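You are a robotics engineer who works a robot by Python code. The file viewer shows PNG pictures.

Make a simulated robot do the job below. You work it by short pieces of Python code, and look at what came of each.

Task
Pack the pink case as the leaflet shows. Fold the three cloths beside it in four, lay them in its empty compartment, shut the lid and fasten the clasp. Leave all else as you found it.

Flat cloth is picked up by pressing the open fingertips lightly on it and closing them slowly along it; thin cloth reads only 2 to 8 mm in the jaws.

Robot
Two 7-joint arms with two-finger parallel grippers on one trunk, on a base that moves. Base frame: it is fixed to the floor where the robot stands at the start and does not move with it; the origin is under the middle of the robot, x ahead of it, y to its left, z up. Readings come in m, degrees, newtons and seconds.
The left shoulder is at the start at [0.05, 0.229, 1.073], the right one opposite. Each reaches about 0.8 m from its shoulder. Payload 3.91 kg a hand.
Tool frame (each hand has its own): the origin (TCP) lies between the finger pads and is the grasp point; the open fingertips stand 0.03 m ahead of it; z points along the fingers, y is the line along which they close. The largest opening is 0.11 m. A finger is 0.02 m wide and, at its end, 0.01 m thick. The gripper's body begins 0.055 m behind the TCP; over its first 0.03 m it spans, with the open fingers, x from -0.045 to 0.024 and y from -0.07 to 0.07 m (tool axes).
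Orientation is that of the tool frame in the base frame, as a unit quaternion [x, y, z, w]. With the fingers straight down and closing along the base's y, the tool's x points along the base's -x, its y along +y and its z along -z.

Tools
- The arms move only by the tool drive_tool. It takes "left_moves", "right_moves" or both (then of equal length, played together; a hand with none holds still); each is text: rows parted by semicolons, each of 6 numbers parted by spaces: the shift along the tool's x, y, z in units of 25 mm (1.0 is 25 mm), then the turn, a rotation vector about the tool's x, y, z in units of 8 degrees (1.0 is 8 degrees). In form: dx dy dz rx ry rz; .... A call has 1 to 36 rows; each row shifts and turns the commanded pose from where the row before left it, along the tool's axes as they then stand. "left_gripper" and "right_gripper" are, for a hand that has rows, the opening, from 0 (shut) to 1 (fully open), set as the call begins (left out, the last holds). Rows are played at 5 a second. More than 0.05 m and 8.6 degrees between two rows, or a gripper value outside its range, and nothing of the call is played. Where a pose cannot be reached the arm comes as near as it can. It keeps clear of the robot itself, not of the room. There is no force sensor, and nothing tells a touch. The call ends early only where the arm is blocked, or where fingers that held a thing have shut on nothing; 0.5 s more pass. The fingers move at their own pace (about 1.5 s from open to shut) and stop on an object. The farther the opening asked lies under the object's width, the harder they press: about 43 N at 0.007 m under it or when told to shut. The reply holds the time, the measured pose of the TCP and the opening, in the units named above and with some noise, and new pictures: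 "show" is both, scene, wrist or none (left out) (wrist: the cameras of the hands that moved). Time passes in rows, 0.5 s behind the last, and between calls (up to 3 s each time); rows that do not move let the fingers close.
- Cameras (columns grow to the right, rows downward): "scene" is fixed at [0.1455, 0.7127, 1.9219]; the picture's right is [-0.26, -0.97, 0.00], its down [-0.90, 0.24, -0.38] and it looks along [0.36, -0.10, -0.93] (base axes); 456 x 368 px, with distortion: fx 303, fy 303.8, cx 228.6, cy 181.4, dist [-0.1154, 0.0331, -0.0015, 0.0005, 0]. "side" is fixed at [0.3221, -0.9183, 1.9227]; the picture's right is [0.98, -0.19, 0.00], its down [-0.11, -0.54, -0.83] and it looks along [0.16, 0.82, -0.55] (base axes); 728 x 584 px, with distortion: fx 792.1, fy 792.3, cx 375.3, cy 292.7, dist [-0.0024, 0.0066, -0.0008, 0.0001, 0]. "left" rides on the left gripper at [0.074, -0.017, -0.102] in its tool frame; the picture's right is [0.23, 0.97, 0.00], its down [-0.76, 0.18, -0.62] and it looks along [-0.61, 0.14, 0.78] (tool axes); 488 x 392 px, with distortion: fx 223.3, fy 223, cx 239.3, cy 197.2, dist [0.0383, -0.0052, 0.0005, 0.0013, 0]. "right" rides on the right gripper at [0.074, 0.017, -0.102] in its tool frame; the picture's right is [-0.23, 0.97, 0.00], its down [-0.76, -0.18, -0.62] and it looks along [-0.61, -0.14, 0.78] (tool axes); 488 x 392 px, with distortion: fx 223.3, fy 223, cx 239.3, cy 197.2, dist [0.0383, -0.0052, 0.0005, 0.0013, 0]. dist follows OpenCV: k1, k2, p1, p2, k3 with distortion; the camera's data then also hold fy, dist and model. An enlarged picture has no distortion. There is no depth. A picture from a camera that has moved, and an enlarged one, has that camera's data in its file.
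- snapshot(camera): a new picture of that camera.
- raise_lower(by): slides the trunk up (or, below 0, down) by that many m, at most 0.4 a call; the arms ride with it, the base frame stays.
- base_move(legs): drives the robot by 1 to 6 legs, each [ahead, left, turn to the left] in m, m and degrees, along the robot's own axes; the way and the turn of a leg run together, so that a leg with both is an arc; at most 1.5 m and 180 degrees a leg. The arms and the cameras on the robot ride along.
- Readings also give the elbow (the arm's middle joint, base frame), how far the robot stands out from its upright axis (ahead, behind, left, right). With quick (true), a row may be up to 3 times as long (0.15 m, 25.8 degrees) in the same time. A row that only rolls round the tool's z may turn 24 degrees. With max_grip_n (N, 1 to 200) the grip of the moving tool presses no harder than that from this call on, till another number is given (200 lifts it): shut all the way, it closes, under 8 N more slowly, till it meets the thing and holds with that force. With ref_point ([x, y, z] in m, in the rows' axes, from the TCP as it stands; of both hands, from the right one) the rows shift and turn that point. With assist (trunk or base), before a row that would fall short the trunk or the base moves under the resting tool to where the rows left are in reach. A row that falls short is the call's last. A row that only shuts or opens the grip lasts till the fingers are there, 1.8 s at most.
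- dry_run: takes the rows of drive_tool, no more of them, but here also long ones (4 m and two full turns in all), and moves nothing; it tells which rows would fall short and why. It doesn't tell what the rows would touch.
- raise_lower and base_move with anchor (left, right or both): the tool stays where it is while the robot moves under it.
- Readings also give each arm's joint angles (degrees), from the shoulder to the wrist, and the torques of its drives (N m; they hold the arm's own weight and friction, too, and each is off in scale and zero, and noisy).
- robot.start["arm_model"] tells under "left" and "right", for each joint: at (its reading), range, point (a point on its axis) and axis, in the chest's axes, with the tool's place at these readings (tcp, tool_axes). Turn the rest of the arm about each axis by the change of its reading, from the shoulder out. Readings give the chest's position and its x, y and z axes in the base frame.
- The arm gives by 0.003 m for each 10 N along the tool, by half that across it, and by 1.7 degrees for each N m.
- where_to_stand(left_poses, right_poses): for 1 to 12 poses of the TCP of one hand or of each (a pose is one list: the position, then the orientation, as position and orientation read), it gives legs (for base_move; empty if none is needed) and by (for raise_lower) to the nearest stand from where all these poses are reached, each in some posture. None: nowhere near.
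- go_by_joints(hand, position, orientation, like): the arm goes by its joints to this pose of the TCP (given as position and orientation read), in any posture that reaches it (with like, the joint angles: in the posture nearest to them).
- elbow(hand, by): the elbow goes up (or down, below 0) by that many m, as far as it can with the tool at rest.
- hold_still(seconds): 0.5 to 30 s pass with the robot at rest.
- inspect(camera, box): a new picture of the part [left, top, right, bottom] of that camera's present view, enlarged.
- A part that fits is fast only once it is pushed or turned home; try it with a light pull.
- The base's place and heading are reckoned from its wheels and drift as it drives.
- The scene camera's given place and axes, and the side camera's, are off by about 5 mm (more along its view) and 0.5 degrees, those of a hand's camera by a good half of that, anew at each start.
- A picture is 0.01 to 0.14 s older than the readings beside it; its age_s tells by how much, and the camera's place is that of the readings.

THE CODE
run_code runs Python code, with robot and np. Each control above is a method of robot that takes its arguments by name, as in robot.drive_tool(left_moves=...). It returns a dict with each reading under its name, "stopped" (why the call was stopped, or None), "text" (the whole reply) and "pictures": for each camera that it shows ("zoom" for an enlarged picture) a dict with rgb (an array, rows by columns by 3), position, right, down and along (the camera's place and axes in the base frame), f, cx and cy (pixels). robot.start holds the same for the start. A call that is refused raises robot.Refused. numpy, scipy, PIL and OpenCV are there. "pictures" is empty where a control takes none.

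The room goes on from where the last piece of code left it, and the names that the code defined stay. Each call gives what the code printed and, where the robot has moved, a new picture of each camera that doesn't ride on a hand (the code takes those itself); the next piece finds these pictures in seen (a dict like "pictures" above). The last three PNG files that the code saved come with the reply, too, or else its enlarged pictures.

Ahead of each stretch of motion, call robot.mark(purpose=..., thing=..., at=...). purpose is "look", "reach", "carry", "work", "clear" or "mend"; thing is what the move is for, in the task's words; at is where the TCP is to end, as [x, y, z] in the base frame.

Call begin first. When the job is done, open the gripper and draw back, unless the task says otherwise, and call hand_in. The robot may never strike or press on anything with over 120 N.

Request:
begin()

```text
The code runs in /workdir/runs/start0.
t: 0.0
left_position: [0.3414, 0.4901, 0.9673]
left_orientation: [-0.001, 1.0, 0.003, -0.002]
left_grip_width: 0.1099
left_joint angles: [17.0, 106.7, -14.6, 105.8, 106.0, -88.8, 11.0]
left_joint torques: [4.34, 11.45, 6.19, -1.16, 0.01, -0.07, -0.07]
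left_elbow: [0.0439, 0.5271, 1.159]
right_position: [0.3492, 0.0173, 1.0637]
right_orientation: [-0.003, 1.0, -0.002, -0.002]
right_grip_width: 0.1099
right_joint angles: [109.9, 11.9, -77.7, 98.5, -67.6, 102.7, -89.0]
right_joint torques: [11.5, 1.85, 6.18, -0.89, 0.06, -0.03, -0.04]
right_elbow: [0.3381, -0.2742, 1.1811]
trunk travel left (down, up): [-0.293, 0.21]
robot x, y, heading: [0.0015, 0.0005, -0.1]
stands out: [0.41, 0.3, 0.59, 0.33]
chest position: [-0.0, -0.0, 1.0725]
chest axes: [[1.0, 0.0, 0.0], [0.0, 1.0, 0.0], [0.0, 0.0, 1.0]]
at 0 s; pictures: scene, side
```

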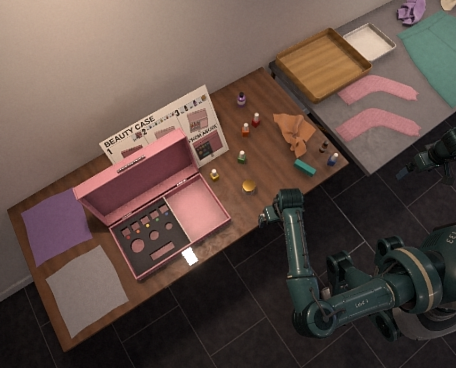

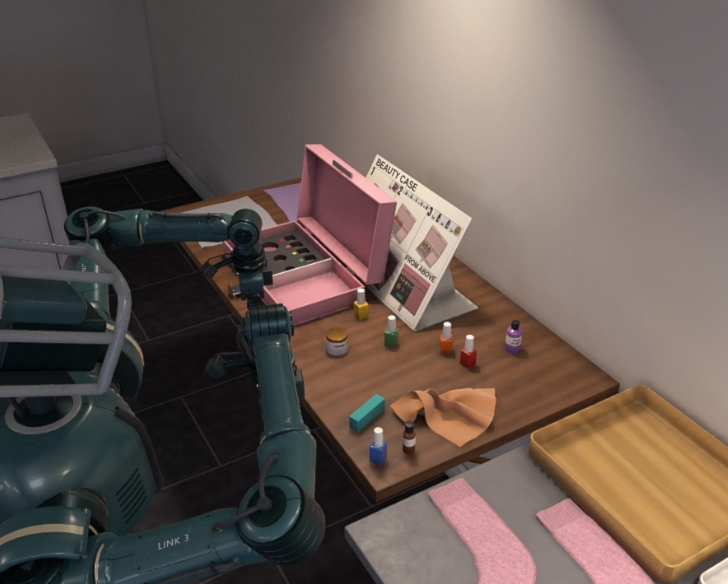

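```python
import numpy as np, cv2
from PIL import Image
print(robot.start.keys())
print(robot.start['arm_model'])
for k,v in robot.start['pictures'].items():
    print(k,{a:b for a,b in v.items() if a!='rgb'})
def save(p,name,scale=1):
    im=Image.fromarray(p['rgb'])
    if scale!=1: im=im.resize((int(im.width*scale),int(im.height*scale)),Image.LANCZOS)
    im.save(name)
r=robot.inspect(camera='side',box=[350,145,490,335]); zs1=r['pictures']['zoom']; save(zs1,'a.png'); print(zs1['rgb'].shape,{a:b for a,b in zs1.items() if a!='rgb'})
r=robot.inspect(camera='scene',box=[95,80,235,190]); zs2=r['pictures']['zoom']; save(zs2,'b.png')
r=robot.inspect(camera='scene',box=[90,170,240,290]); zs3=r['pictures']['zoom']; save(zs3,'c.png')
```

```text
dict_keys(['stopped', 'text', 't', 'left_position', 'left_orientation', 'left_grip_width', 'left_joint angles', 'left_joint torques', 'left_elbow', 'right_position', 'right_orientation', 'right_grip_width', 'right_joint angles', 'right_joint torques', 'right_elbow', 'trunk travel left (down, up)', 'robot x, y, heading', 'stands out', 'chest position', 'chest axes', 'pictures', 'arm_model'])
{'left': {'at': [16.99, 106.73, -14.59, 105.76, 105.97, -88.8, 11.05], 'range': [[-66.0, 170.0], [-23.0, 147.0], [-147.0, 147.0], [2.0, 144.0], [-164.0, 164.0], [-115.0, 115.0], [-172.0, 172.0]], 'point': [[0.05, 0.1646, 0.0], [0.05, 0.229, 0.0], [0.0422, 0.3181, 0.0256], [0.0438, 0.5273, 0.0864], [0.1419, 0.5279, 0.0896], [0.3421, 0.489, 0.0845], [0.3419, 0.4893, 0.0295]], 'axis': [[0.0, -1.0, 0.0], [0.9564, 0.0, 0.2922], [0.0841, -0.9577, -0.2753], [0.0298, 0.2786, -0.9599], [-0.9814, 0.1904, 0.0248], [-0.1905, -0.9817, -0.0042], [0.0031, -0.0048, 1.0]], 'slides': [False, False, False, False, False, False, False], 'tcp': [0.3415, 0.49, -0.1055], 'tool_axes':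 [[-1.0, -0.0011, 0.0031], [-0.0011, 1.0, 0.0048], [-0.0031, 0.0048, -1.0]]}, 'right': {'at': [109.93, 11.85, -77.69, 98.47, -67.56, 102.71, -89.02], 'range': [[-66.0, 170.0], [-23.0, 147.0], [-147.0, 147.0], [2.0, 144.0], [-164.0, 164.0], [-115.0, 115.0], [-172.0, 172.0]], 'point': [[0.05, -0.1646, 0.0], [0.05, -0.229, 0.0], [0.1356, -0.2481, 0.031], [0.3375, -0.2735, 0.1088], [0.3541, -0.1811, 0.137], [0.3499, 0.018, 0.1812], [0.3497, 0.0178, 0.1262]], 'axis': [[0.0, -1.0, 0.0], [0.3408, 0.0, -0.9401], [0.9201, -0.2054, 0.3336], [-0.3742, -0.2087, 0.9036], [-0.0208, 0.976, 0.2168], [-0.9998, -0.022, 0.0034], [-0.0034, -0.0033, -1.0]], 'slides': [False, False, False, False, False, False, False], 'tcp': [0.3492, 0.0174, -0.0088], 'tool_axes': [[-1.0, -0.0049, 0.0034], [-0.0049, 1.0, -0.0032], [-0.0034, -0.0033, -1.0]]}}
scene {'position': array([0.1455, 0.7127, 1.9219]), 'right': array([-0.2569, -0.9664,  0.    ]), 'down': array([-0.8956,  0.2381, -0.3758]), 'along': array([ 0.3632, -0.0965, -0.9267]), 'f': 303.0, 'cx': 228.6, 'cy': 181.4, 'fy': 303.8, 'dist': array([-0.1154,  0.0331, -0.0015,  0.0005,  0.    ]), 'model': 'radial', 'age_s': 0.086}
right {'position': array([0.2742, 0.0348, 1.1673]), 'right': array([ 0.222 ,  0.975 , -0.0053]), 'down': array([ 0.765 , -0.1708,  0.621 ]), 'along': array([ 0.6047, -0.142 , -0.7837]), 'f': 223.3, 'cx': 239.3, 'cy': 197.2, 'fy': 223.0, 'dist': array([ 0.0383, -0.0052,  0.0005,  0.0013,  0.    ]), 'model': 'radial', 'age_s': 0.014}
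left {'position': array([0.2678, 0.4735, 1.0695]), 'right': array([-0.2288,  0.9735,  0.0043]), 'down': array([0.7636, 0.1767, 0.621 ]), 'along': array([ 0.6038,  0.1454, -0.7837]), 'f': 223.3, 'cx': 239.3, 'cy': 197.2, 'fy': 223.0, 'dist': array([ 0.0383, -0.0052,  0.0005,  0.0013,  0.    ]), 'model': 'radial', 'age_s': 0.025}
side {'position': array([ 0.3221, -0.9183,  1.9227]), 'right': array([ 0.9812, -0.193 ,  0.    ]), 'down': array([-0.1066, -0.5419, -0.8337]), 'along': array([ 0.1609,  0.818 , -0.5523]), 'f': 792.1, 'cx': 375.3, 'cy': 292.7, 'fy': 792.3, 'dist': array([-0.0024,  0.0066, -0.0008,  0.0001,  0.    ]), 'model': 'radial', 'age_s': 0.087}
(581, 728, 3) {'position': array([ 0.3221, -0.9183,  1.9227]), 'right': array([ 0.9812, -0.193 ,  0.    ]), 'down': array([-0.1066, -0.5419, -0.8337]), 'along': array([ 0.1609,  0.818 , -0.5523]), 'f': 2423.3, 'cx': 227.1, 'cy': 451.5, 'age_s': 0.087}
at 0 s; pictures: a.png, b.png, c.png
```

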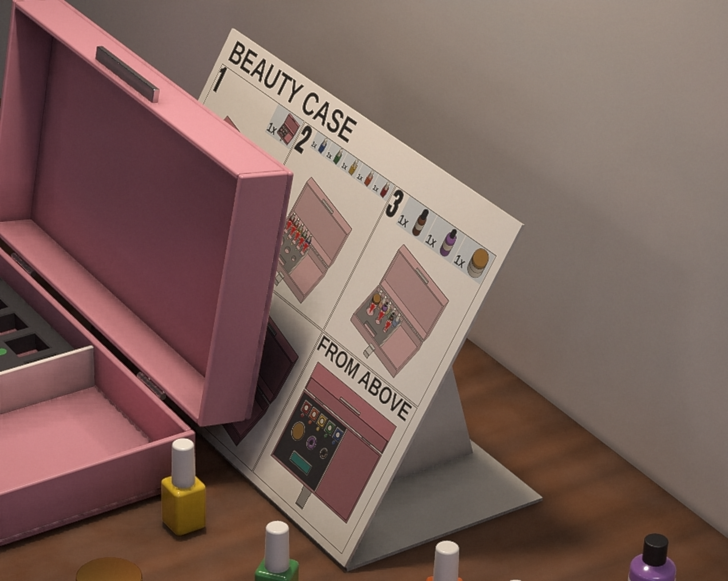

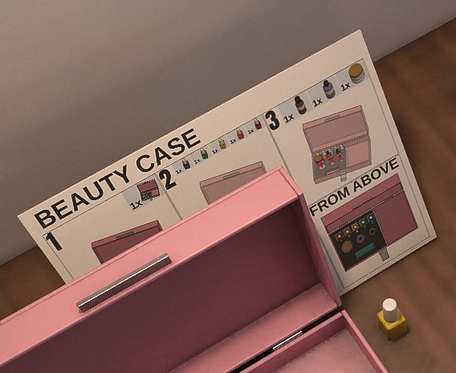

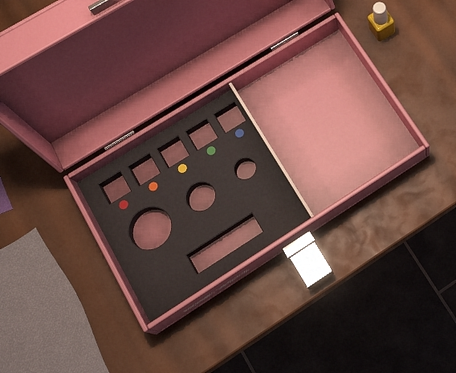

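```python
r=robot.inspect(camera='side',box=[380,255,435,325]); save(r['pictures']['zoom'],'a.png',1.3)
r=robot.inspect(camera='side',box=[365,170,470,240]); save(r['pictures']['zoom'],'b.png',1.3)
r=robot.inspect(camera='side',box=[310,280,530,480]); save(r['pictures']['zoom'],'c.png',1.3)
```

```text
at 0 s; pictures: a.png, b.png, c.png
```

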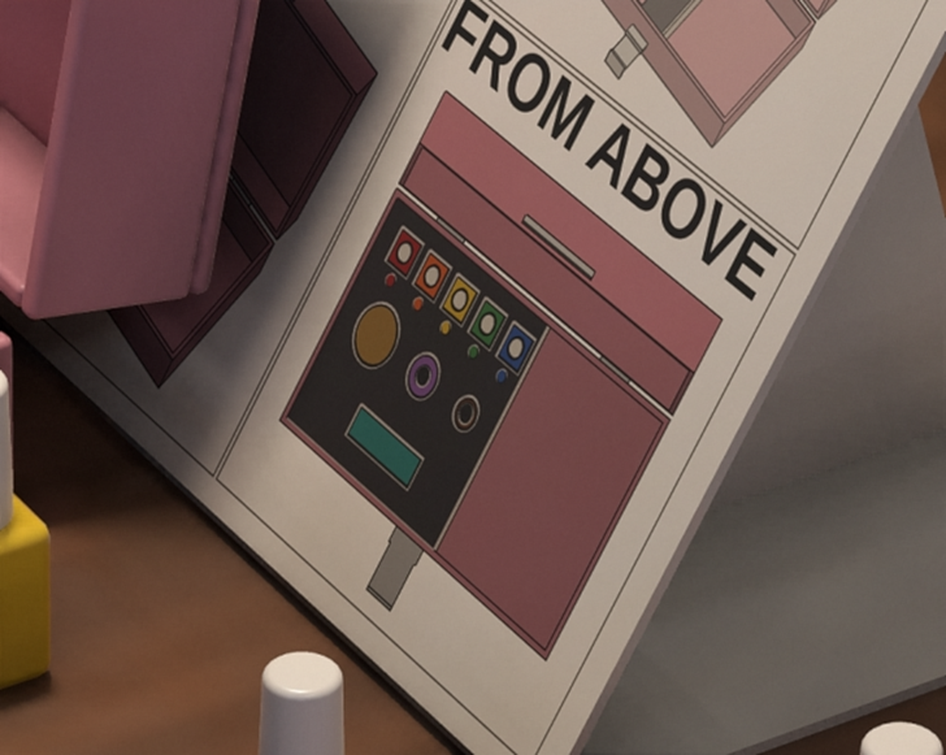

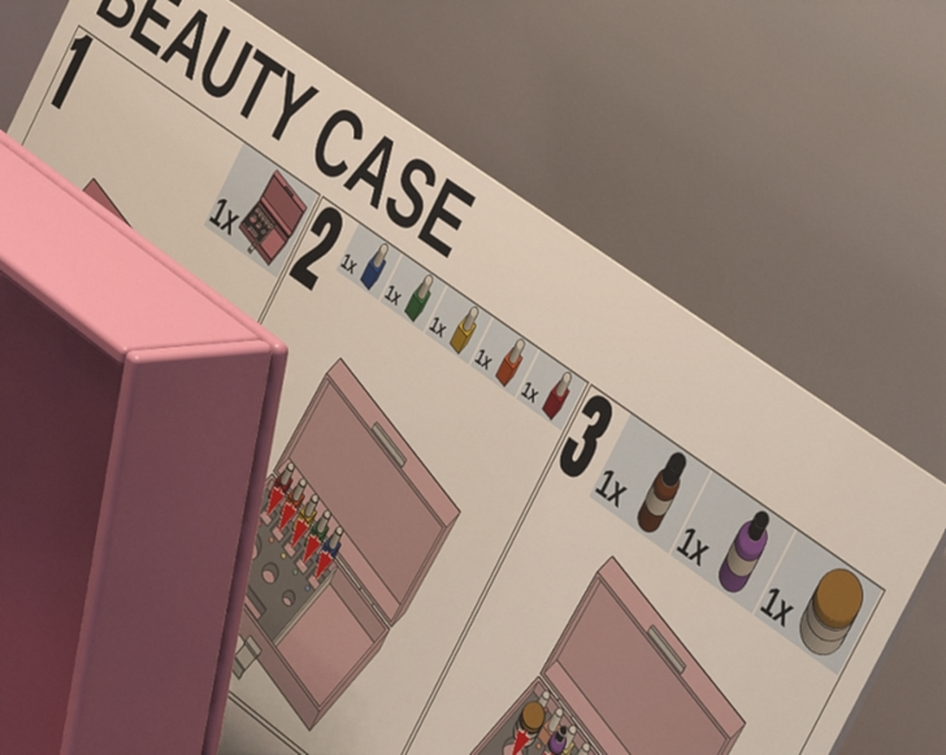

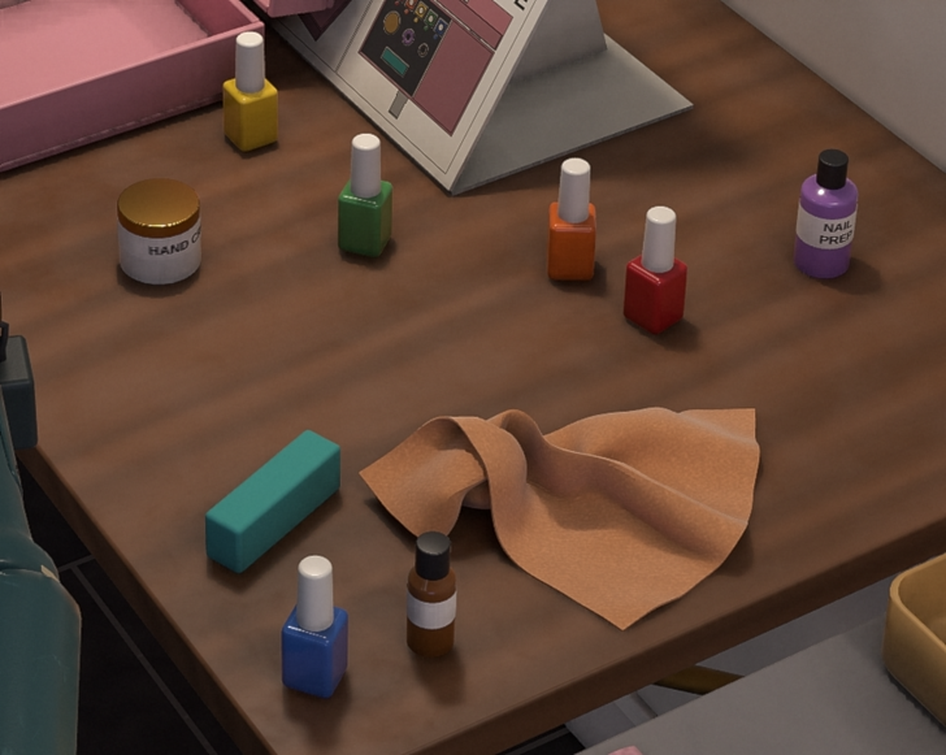

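```python
r=robot.inspect(camera='scene',box=[0,170,150,360]); save(r['pictures']['zoom'],'a.png',2)
r=robot.inspect(camera='scene',box=[200,70,350,210]); save(r['pictures']['zoom'],'b.png',2)
r=robot.inspect(camera='scene',box=[175,125,235,180]); save(r['pictures']['zoom'],'c.png',2)
```

```text
at 0 s; pictures: a.png, b.png, c.png
```

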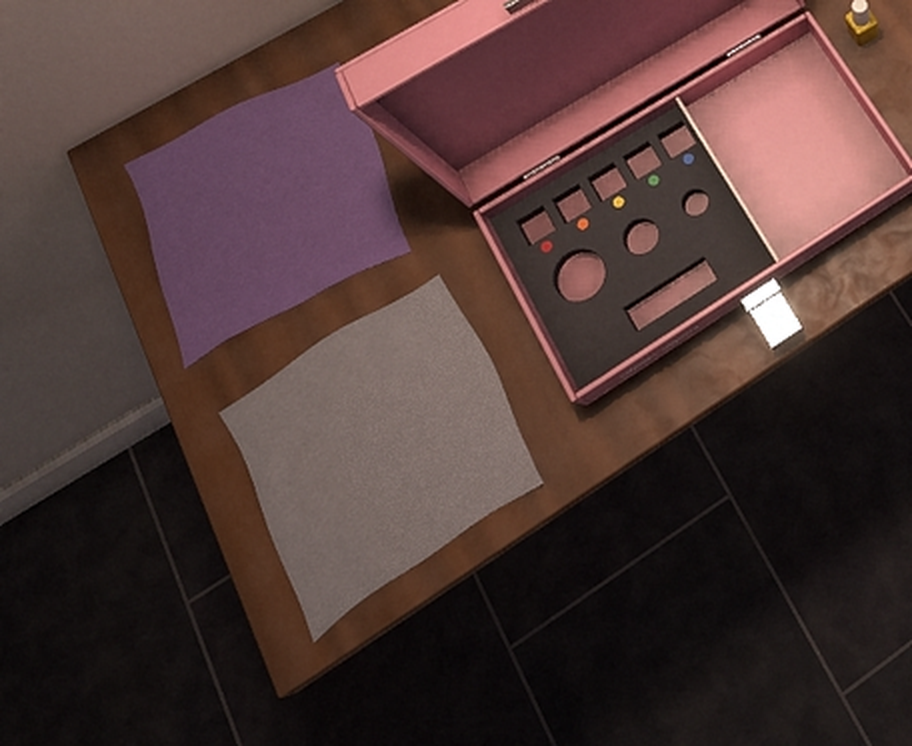

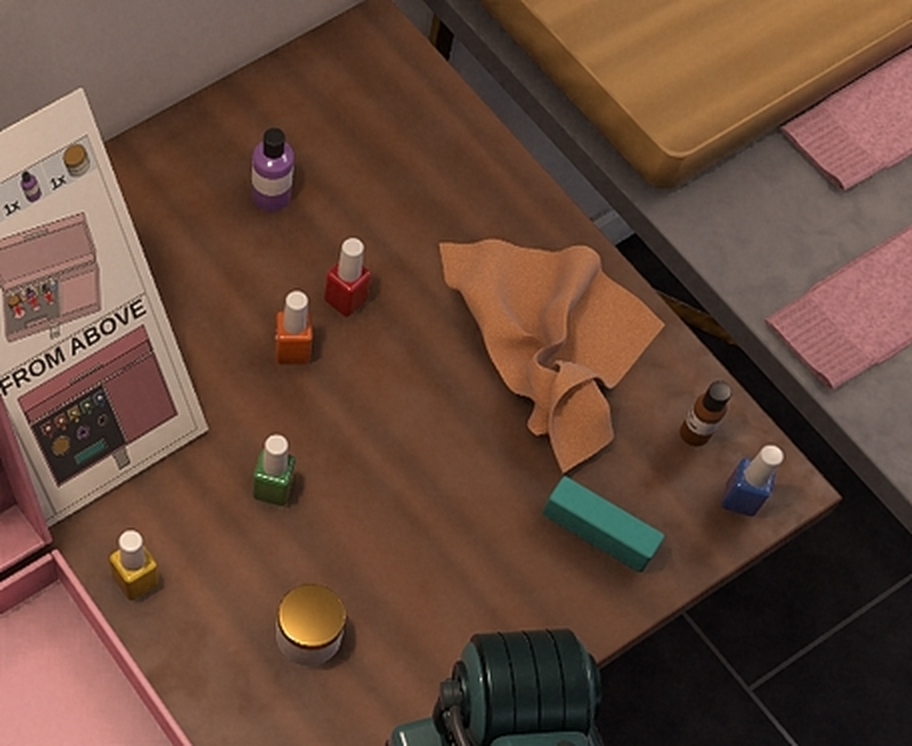

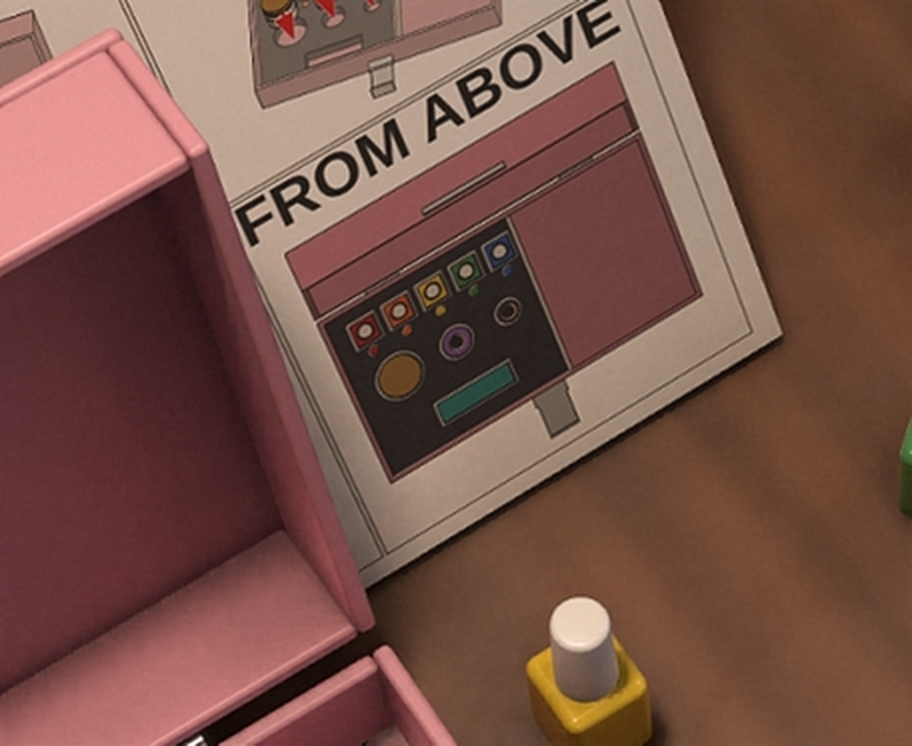

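```python
from scipy.spatial.transform import Rotation as Rot
from scipy.optimize import least_squares
def Kd(p):
    K=np.array([[p['f'],0,p['cx']],[0,p.get('fy',p['f']),p['cy']],[0,0,1.]])
    d=np.array(p.get('dist',np.zeros(5)),float)
    return K,d
def Rc(p):
    R=np.array([p['right'],p['down'],p['along']],float).T
    U,S,Vt=np.linalg.svd(R); return U@Vt
def ray(p,u,v):
    K,d=Kd(p)
    x=cv2.undistortPointsIter(np.array([[[u,v]]],float),K,d,None,None,(cv2.TERM_CRITERIA_COUNT|cv2.TERM_CRITERIA_EPS,50,1e-9))[0,0]
    r=Rc(p)@np.array([x[0],x[1],1]); return np.array(p['position'],float),r/np.linalg.norm(r)
def onz(p,u,v,z):
    o,r=ray(p,u,v); return o+r*(z-o[2])/r[2]
def proj(p,X):
    X=np.atleast_2d(np.array(X,float)); K,d=Kd(p)
    c=(X-p['position'])@Rc(p)
    uv,_=cv2.projectPoints(c,np.zeros(3),np.zeros(3),K,d); return uv[:,0,:]
def tri(*obs):
    A=np.zeros((3,3));b=np.zeros(3);rs=[]
    for p,u,v in obs:
        o,r=ray(p,u,v);M=np.eye(3)-np.outer(r,r);A+=M;b+=M@o;rs.append((o,M))
    X=np.linalg.solve(A,b); return X,[round(float(np.linalg.norm(M@(X-o))),4) for o,M in rs]
def zoom(cam,box): return robot.inspect(camera=cam,box=[float(b) for b in box])['pictures']['zoom']
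np.set_printoptions(precision=4,suppress=True,linewidth=160)
Z={}
Z['sc_r']=zoom('scene',[200,70,350,210]); Z['si_r']=zoom('side',[310,280,530,480]); Z['sc_l']=zoom('scene',[0,170,150,360]); Z['sc_c']=zoom('scene',[90,170,240,290])
a=Z['sc_r'];b=Z['si_r']
pts={'blue top':((771,455),(315,566)),'brown top':((720,391),(433,543)),'red top':((352,247),(661,214)),'orange top':((297,300),(575,165)),'green top':((276,444),(366,142)),'yellow top':((130,541),(249,39)),'purple top':((274,136),(834,157)),'jar top':((312,615),(159,204)),
'cloth c1':((440,243),(755,409)),'cloth c2':((664,325),(624,629)),'cloth c3':((564,472),(359,473)),'leaf corner':((207,432),(452,193)),'buf1':((566,477),(310,431)),'buf2':((664,536),(238,535))}
for k,(s,t) in pts.items():
    print(k,*tri((a,(s[0]+.5)/2-.5,(s[1]+.5)/2-.5),(b,(t[0]+.5)/1.3-.5,(t[1]+.5)/1.3-.5)))
S0=robot.start['pictures']['scene'];D0=robot.start['pictures']['side']
save(S0,'a.png',2.5); save(robot.start['pictures']['left'],'b.png',2); save(robot.start['pictures']['right'],'c.png',2)
```

```text
blue top [0.5478 0.1698 0.8776] [0.0067, 0.0067]
brown top [0.6116 0.1826 0.8703] [0.0066, 0.0066]
red top [0.8022 0.4184 0.8801] [0.0059, 0.0059]
orange top [0.7657 0.4738 0.8814] [0.0061, 0.0061]
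green top [0.6497 0.5231 0.8799] [0.0069, 0.0069]
yellow top [0.6004 0.6467 0.8808] [0.0071, 0.0071]
purple top [0.9184 0.4494 0.8833] [0.0055, 0.0055]
jar top [0.5238 0.5297 0.8461] [0.0072, 0.0072]
cloth c1 [0.8351 0.3244 0.8047] [0.0058, 0.0058]
cloth c2 [0.7125 0.1699 0.8027] [0.0059, 0.0059]
cloth c3 [0.599  0.3007 0.8171] [0.007, 0.007]
leaf corner [0.7126 0.5599 0.8054] [0.0053, 0.0053]
buf1 [0.5778 0.3111 0.8451] [0.0118, 0.0118]
buf2 [0.5227 0.2503 0.8301] [0.0072, 0.0072]
at 0 s; pictures: a.png, b.png, c.png
```

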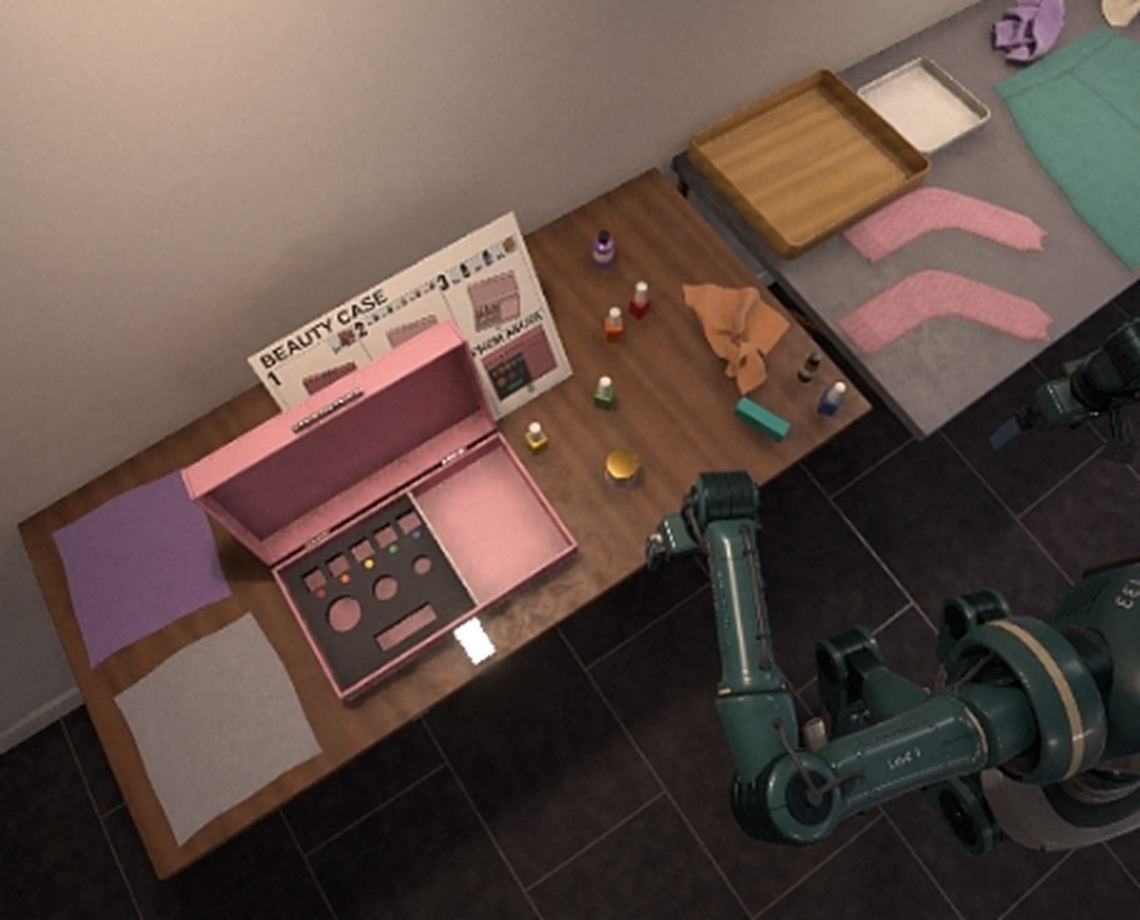

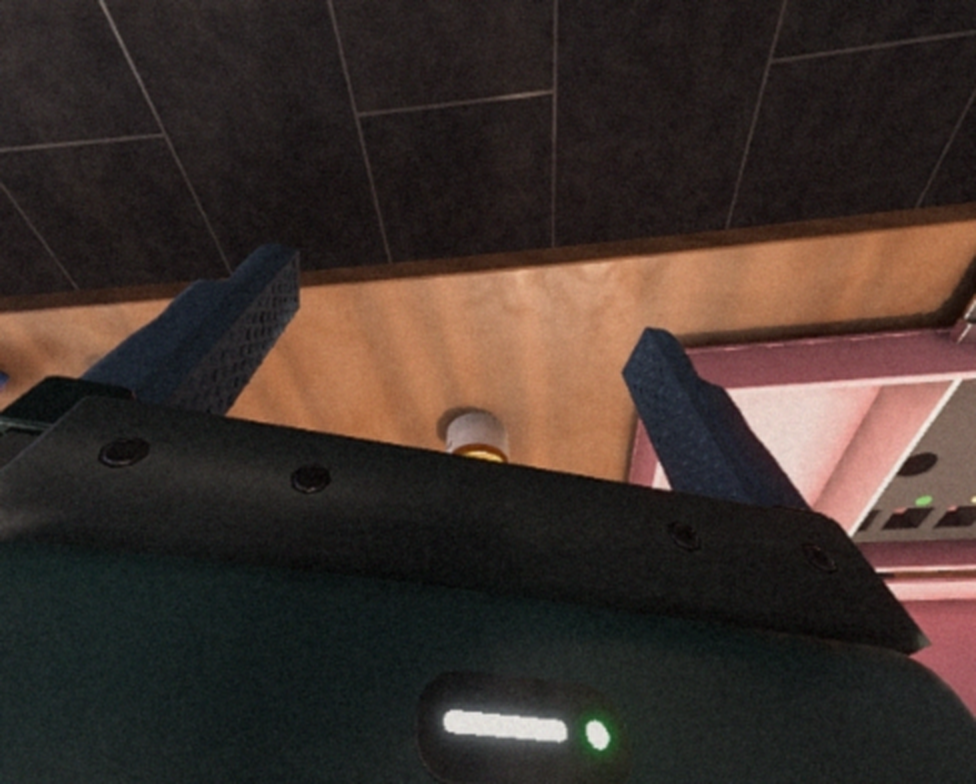

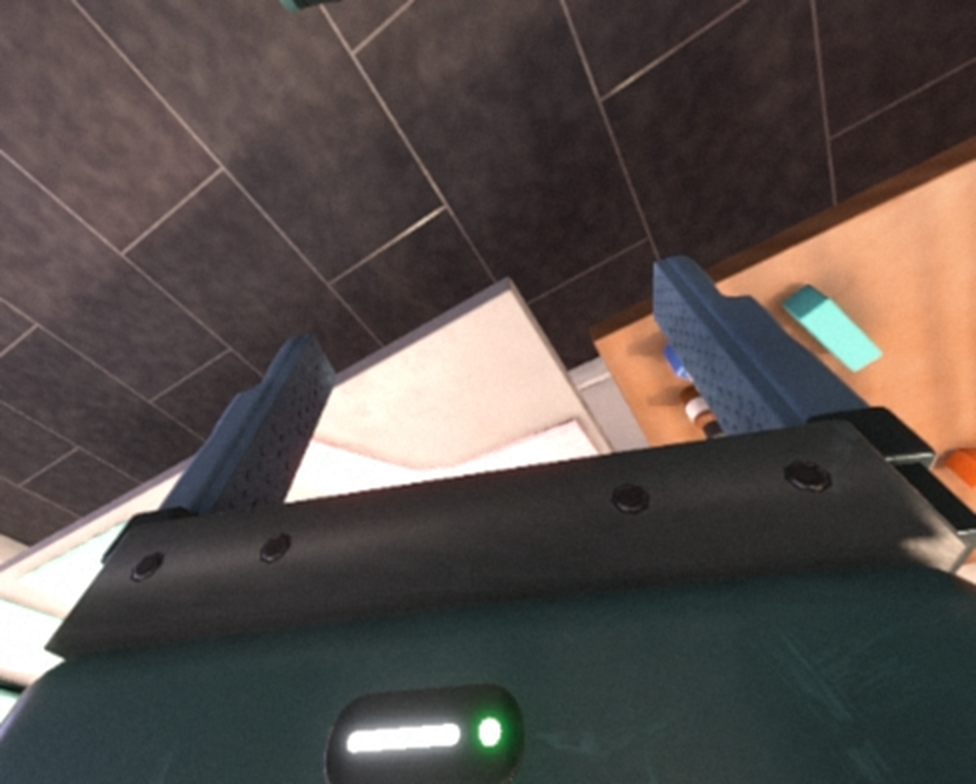

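```python
zt=0.80
for k,(u,v) in {'FL':(163,880),'BL':(18,524),'BR':(657,167),'FR':(873,408),'t2 FL':(923,435)}.items():
    print(k,onz(S0,(u+.5)/2.5-.5,(v+.5)/2.5-.5,zt))
Z['si_c']=zoom('side',[220,135,410,335]); save(Z['si_c'],'a.png',1.5)
Z['sc_c2']=zoom('scene',[65,120,240,290]); save(Z['sc_c2'],'b.png',2.4)
Z['sc_h']=zoom('scene',[108,195,200,280]); save(Z['sc_h'],'c.png',2.4)
```

```text
FL [0.1193 1.303  0.8   ]
BL [0.6982 1.5033 0.8   ]
BR [1.118  0.2855 0.8   ]
FR [0.5362 0.0896 0.8   ]
t2 FL [0.4688 0.0265 0.8   ]
at 0 s; pictures: a.png, b.png, c.png
```

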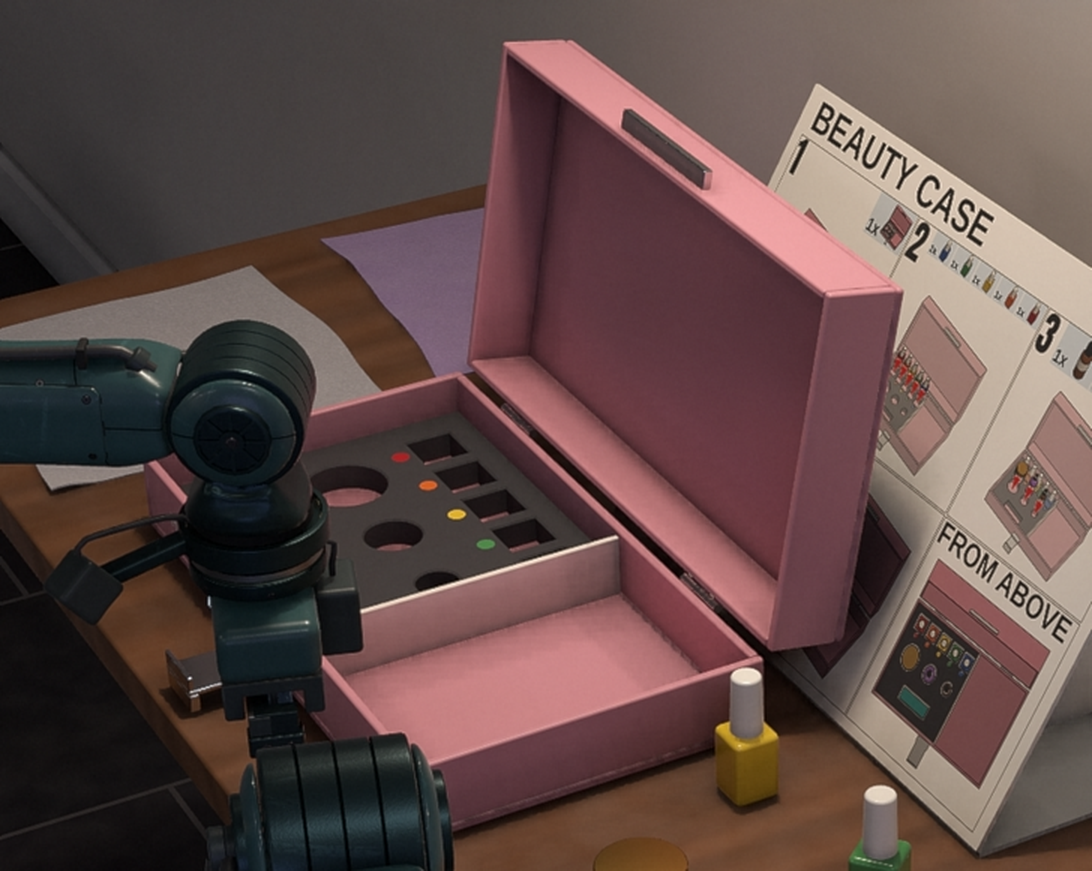

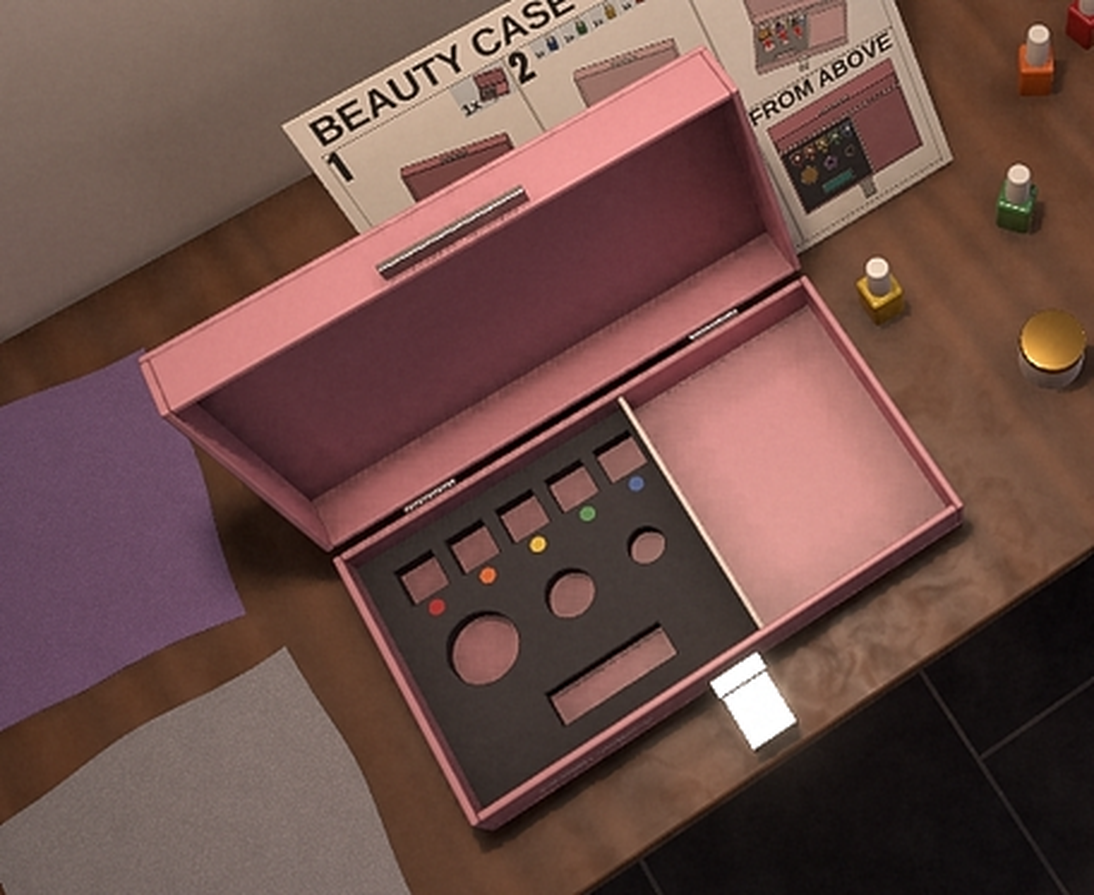

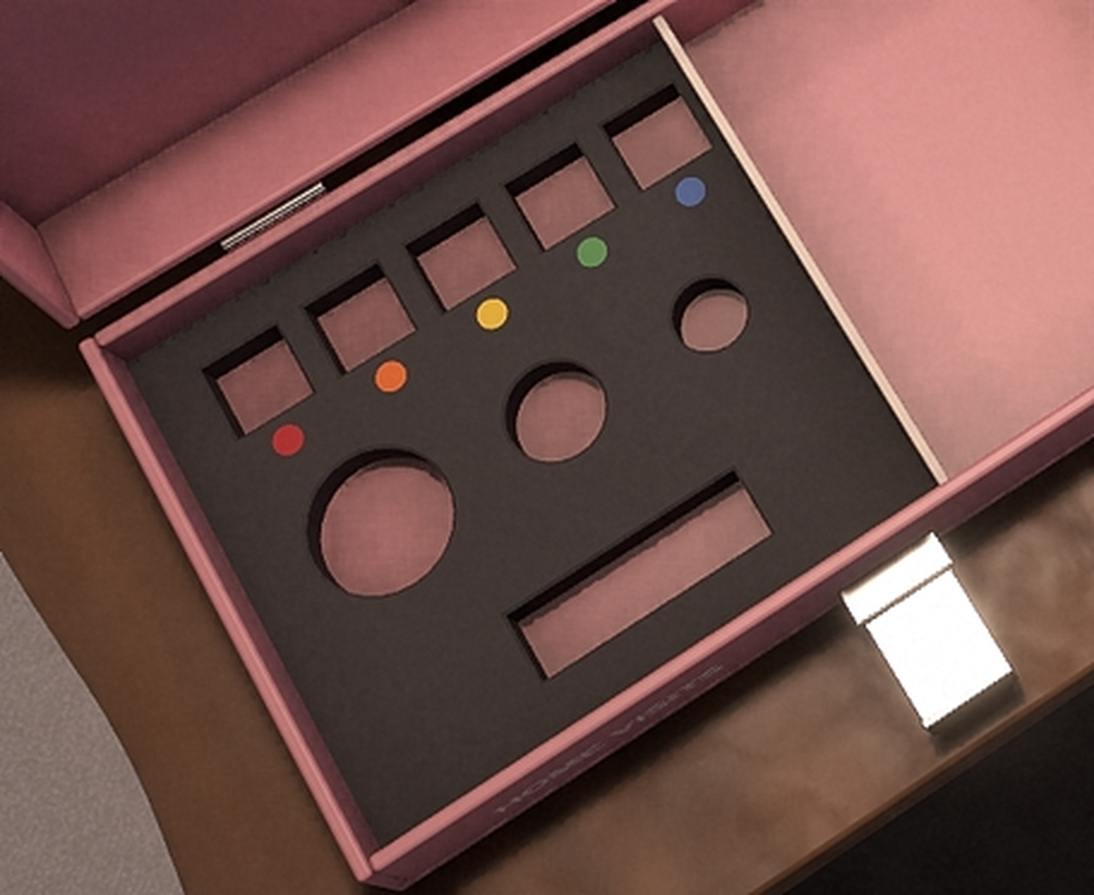

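```python
def us(pt,s): return ((pt[0]+.5)/s-.5,(pt[1]+.5)/s-.5)
OBS={}
def add(name,cam,pic,pt,s): OBS.setdefault(name,[]).append((cam,pic,*us(pt,s)))
for k,(s,t) in pts.items():
    if k.startswith('buf'): continue
    add(k,'scene',Z['sc_r'],s,2); add(k,'side',Z['si_r'],t,1.3)
for k,s,t in [('red dot',(288,440),(400,457)),('orange dot',(391,376),(428,485)),('yellow dot',(492,314),(456,514)),('green dot',(592,252),(486,544)),('div back',(658,19),(616,538)),('case BL',(86,343),(461,375))]:
    add(k,'scene',Z['sc_h'],s,2.4); add(k,'side',Z['si_c'],t,1.5)
for k,s,t in [('case BR',(805,279),(760,660)),('lid TL in',(165,413),(506,46)),('lid TL out',(142,358),(571,42)),('lid TR in',(735,91),(827,294)),('lid TR out',(703,49),(901,291)),('leaf TL',(283,125),(817,84)),('purple FR',(245,613),None),('lid BL',(331,549),(472,365)),('lid BR',(800,270),(773,650)),('bar L',(378,267),(624,112)),('bar R',(521,188),(709,171))]:
    add(k,'scene',Z['sc_c2'],s,2.4)
    if t: add(k,'side',Z['si_c'],t,1.5)
add('purple FL','scene',Z['sc_l'],(186,368),2); add('purple FL','side',Z['si_c'],(321,239),1.5)
add('grey BL','scene',Z['sc_l'],(219,412),2); add('grey BL','side',Z['si_c'],(252,266),1.5)
add('grey FR','scene',Z['sc_l'],(543,483),2); add('grey FR','side',Z['si_c'],(51,490),1.5)
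for k,o in OBS.items():
    if len(o)>1: print(k,*tri(*[x[1:] for x in o]))
save(zoom('side',[560,340,680,440]),'a.png'); save(zoom('side',[320,440,440,540]),'b.png');save(zoom('scene',[310,140,390,200]),'c.png',2)
```

```text
blue top [0.5478 0.1698 0.8776] [0.0067, 0.0067]
brown top [0.6116 0.1826 0.8703] [0.0066, 0.0066]
red top [0.8022 0.4184 0.8801] [0.0059, 0.0059]
orange top [0.7657 0.4738 0.8814] [0.0061, 0.0061]
green top [0.6497 0.5231 0.8799] [0.0069, 0.0069]
yellow top [0.6004 0.6467 0.8808] [0.0071, 0.0071]
purple top [0.9184 0.4494 0.8833] [0.0055, 0.0055]
jar top [0.5238 0.5297 0.8461] [0.0072, 0.0072]
cloth c1 [0.8351 0.3244 0.8047] [0.0058, 0.0058]
cloth c2 [0.7125 0.1699 0.8027] [0.0059, 0.0059]
cloth c3 [0.599  0.3007 0.8171] [0.007, 0.007]
leaf corner [0.7126 0.5599 0.8054] [0.0053, 0.0053]
red dot [0.444  1.0099 0.8336] [0.0086, 0.0086]
orange dot [0.4576 0.9714 0.8335] [0.0084, 0.0084]
yellow dot [0.4709 0.9331 0.8331] [0.0083, 0.0083]
green dot [0.4848 0.8946 0.8325] [0.008, 0.008]
div back [0.559  0.8529 0.8531] [0.0077, 0.0077]
case BL [0.4899 1.067  0.8578] [0.008, 0.008]
case BR [0.6178 0.7004 0.855 ] [0.0065, 0.0065]
lid TL in [0.5303 1.0808 1.0767] [0.007, 0.007]
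lid TL out [0.572  1.0944 1.0703] [0.0067, 0.0067]
lid TR in [0.6584 0.717  1.0748] [0.0058, 0.0058]
lid TR out [0.7015 0.7308 1.065 ] [0.0049, 0.0049]
leaf TL [0.7086 0.9975 1.0723] [0.0061, 0.0061]
lid BL [0.4968 1.0688 0.8631] [0.0073, 0.0073]
lid BR [0.6251 0.7026 0.8591] [0.0058, 0.0058]
bar L [0.5847 0.9468 1.0875] [0.0079, 0.0079]
bar R [0.6181 0.857  1.0865] [0.0058, 0.0058]
purple FL [0.4205 1.3724 0.8148] [0.0088, 0.0088]
grey BL [0.3699 1.3437 0.8121] [0.0097, 0.0097]
grey FR [0.2252 1.0502 0.8099] [0.0102, 0.0102]
at 0 s; pictures: a.png, b.png, c.png
```

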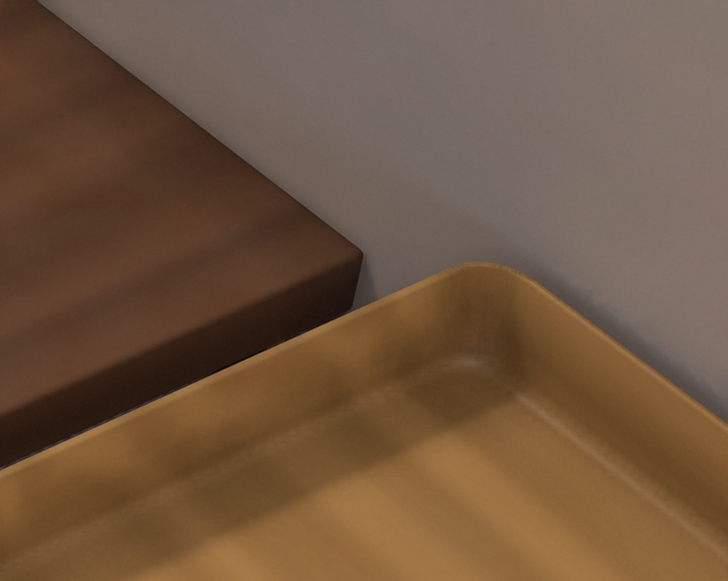

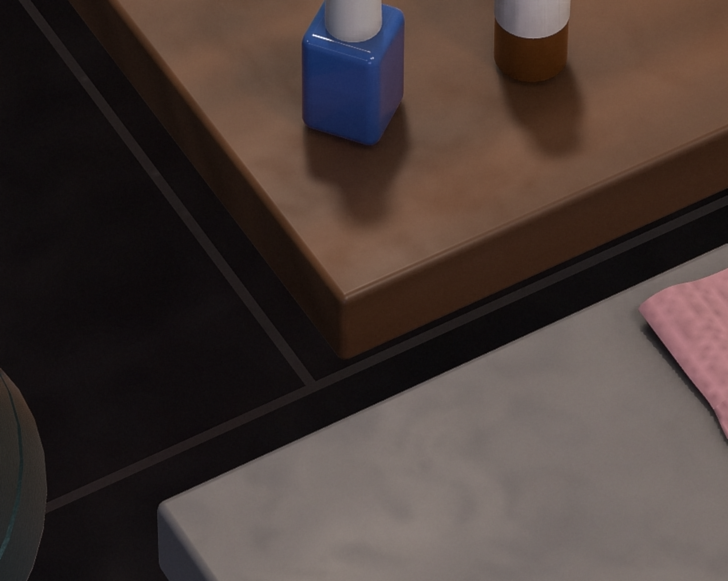

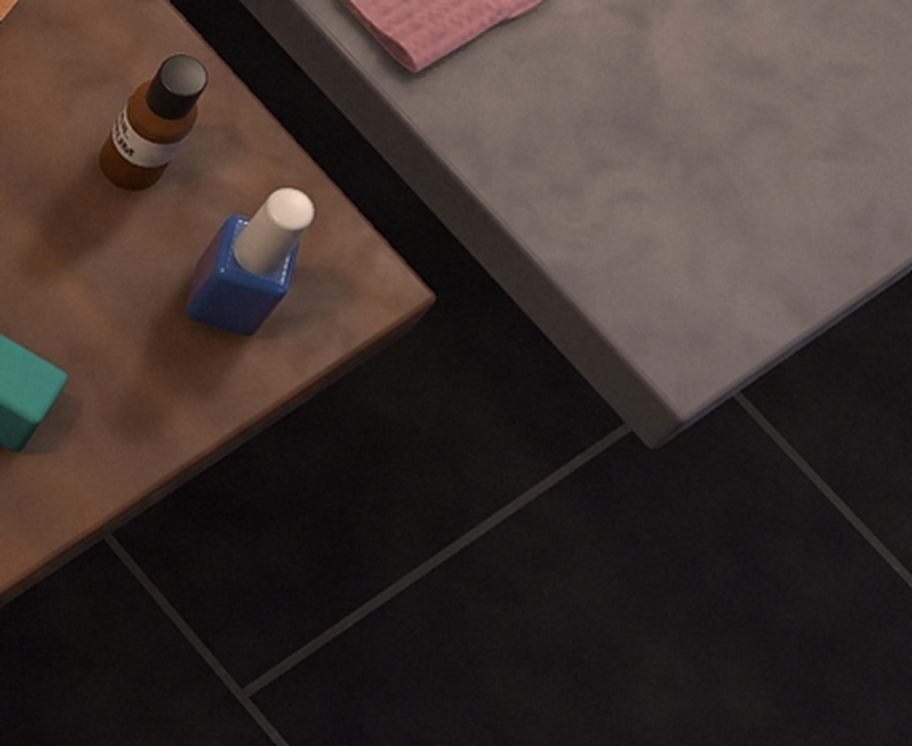

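```python
Z['si_br']=zoom('side',[560,340,680,440]);Z['si_fr']=zoom('side',[320,440,440,540]);Z['sc_fr']=zoom('scene',[310,140,390,200])
add('tFR','scene',Z['sc_fr'],(434,296),2); add('tFR','side',Z['si_fr'],(344,296),1)
add('t2FL','scene',Z['sc_fr'],(679,423),2); add('t2FL','side',Z['si_fr'],(160,503),1)
add('sock','scene',Z['sc_fr'],(415,69),2); add('sock','side',Z['si_fr'],(640,309),1)
add('tBR','scene',S0,(657,167),2.5); add('tBR','side',Z['si_br'],(362,253),1)
Z['l0']=zoom('left',[320,130,488,320]);save(Z['l0'],'a.png',2)
Z['r0']=zoom('right',[230,110,470,260]);save(Z['r0'],'b.png',2)
```

```text
at 0 s; pictures: a.png, b.png
```

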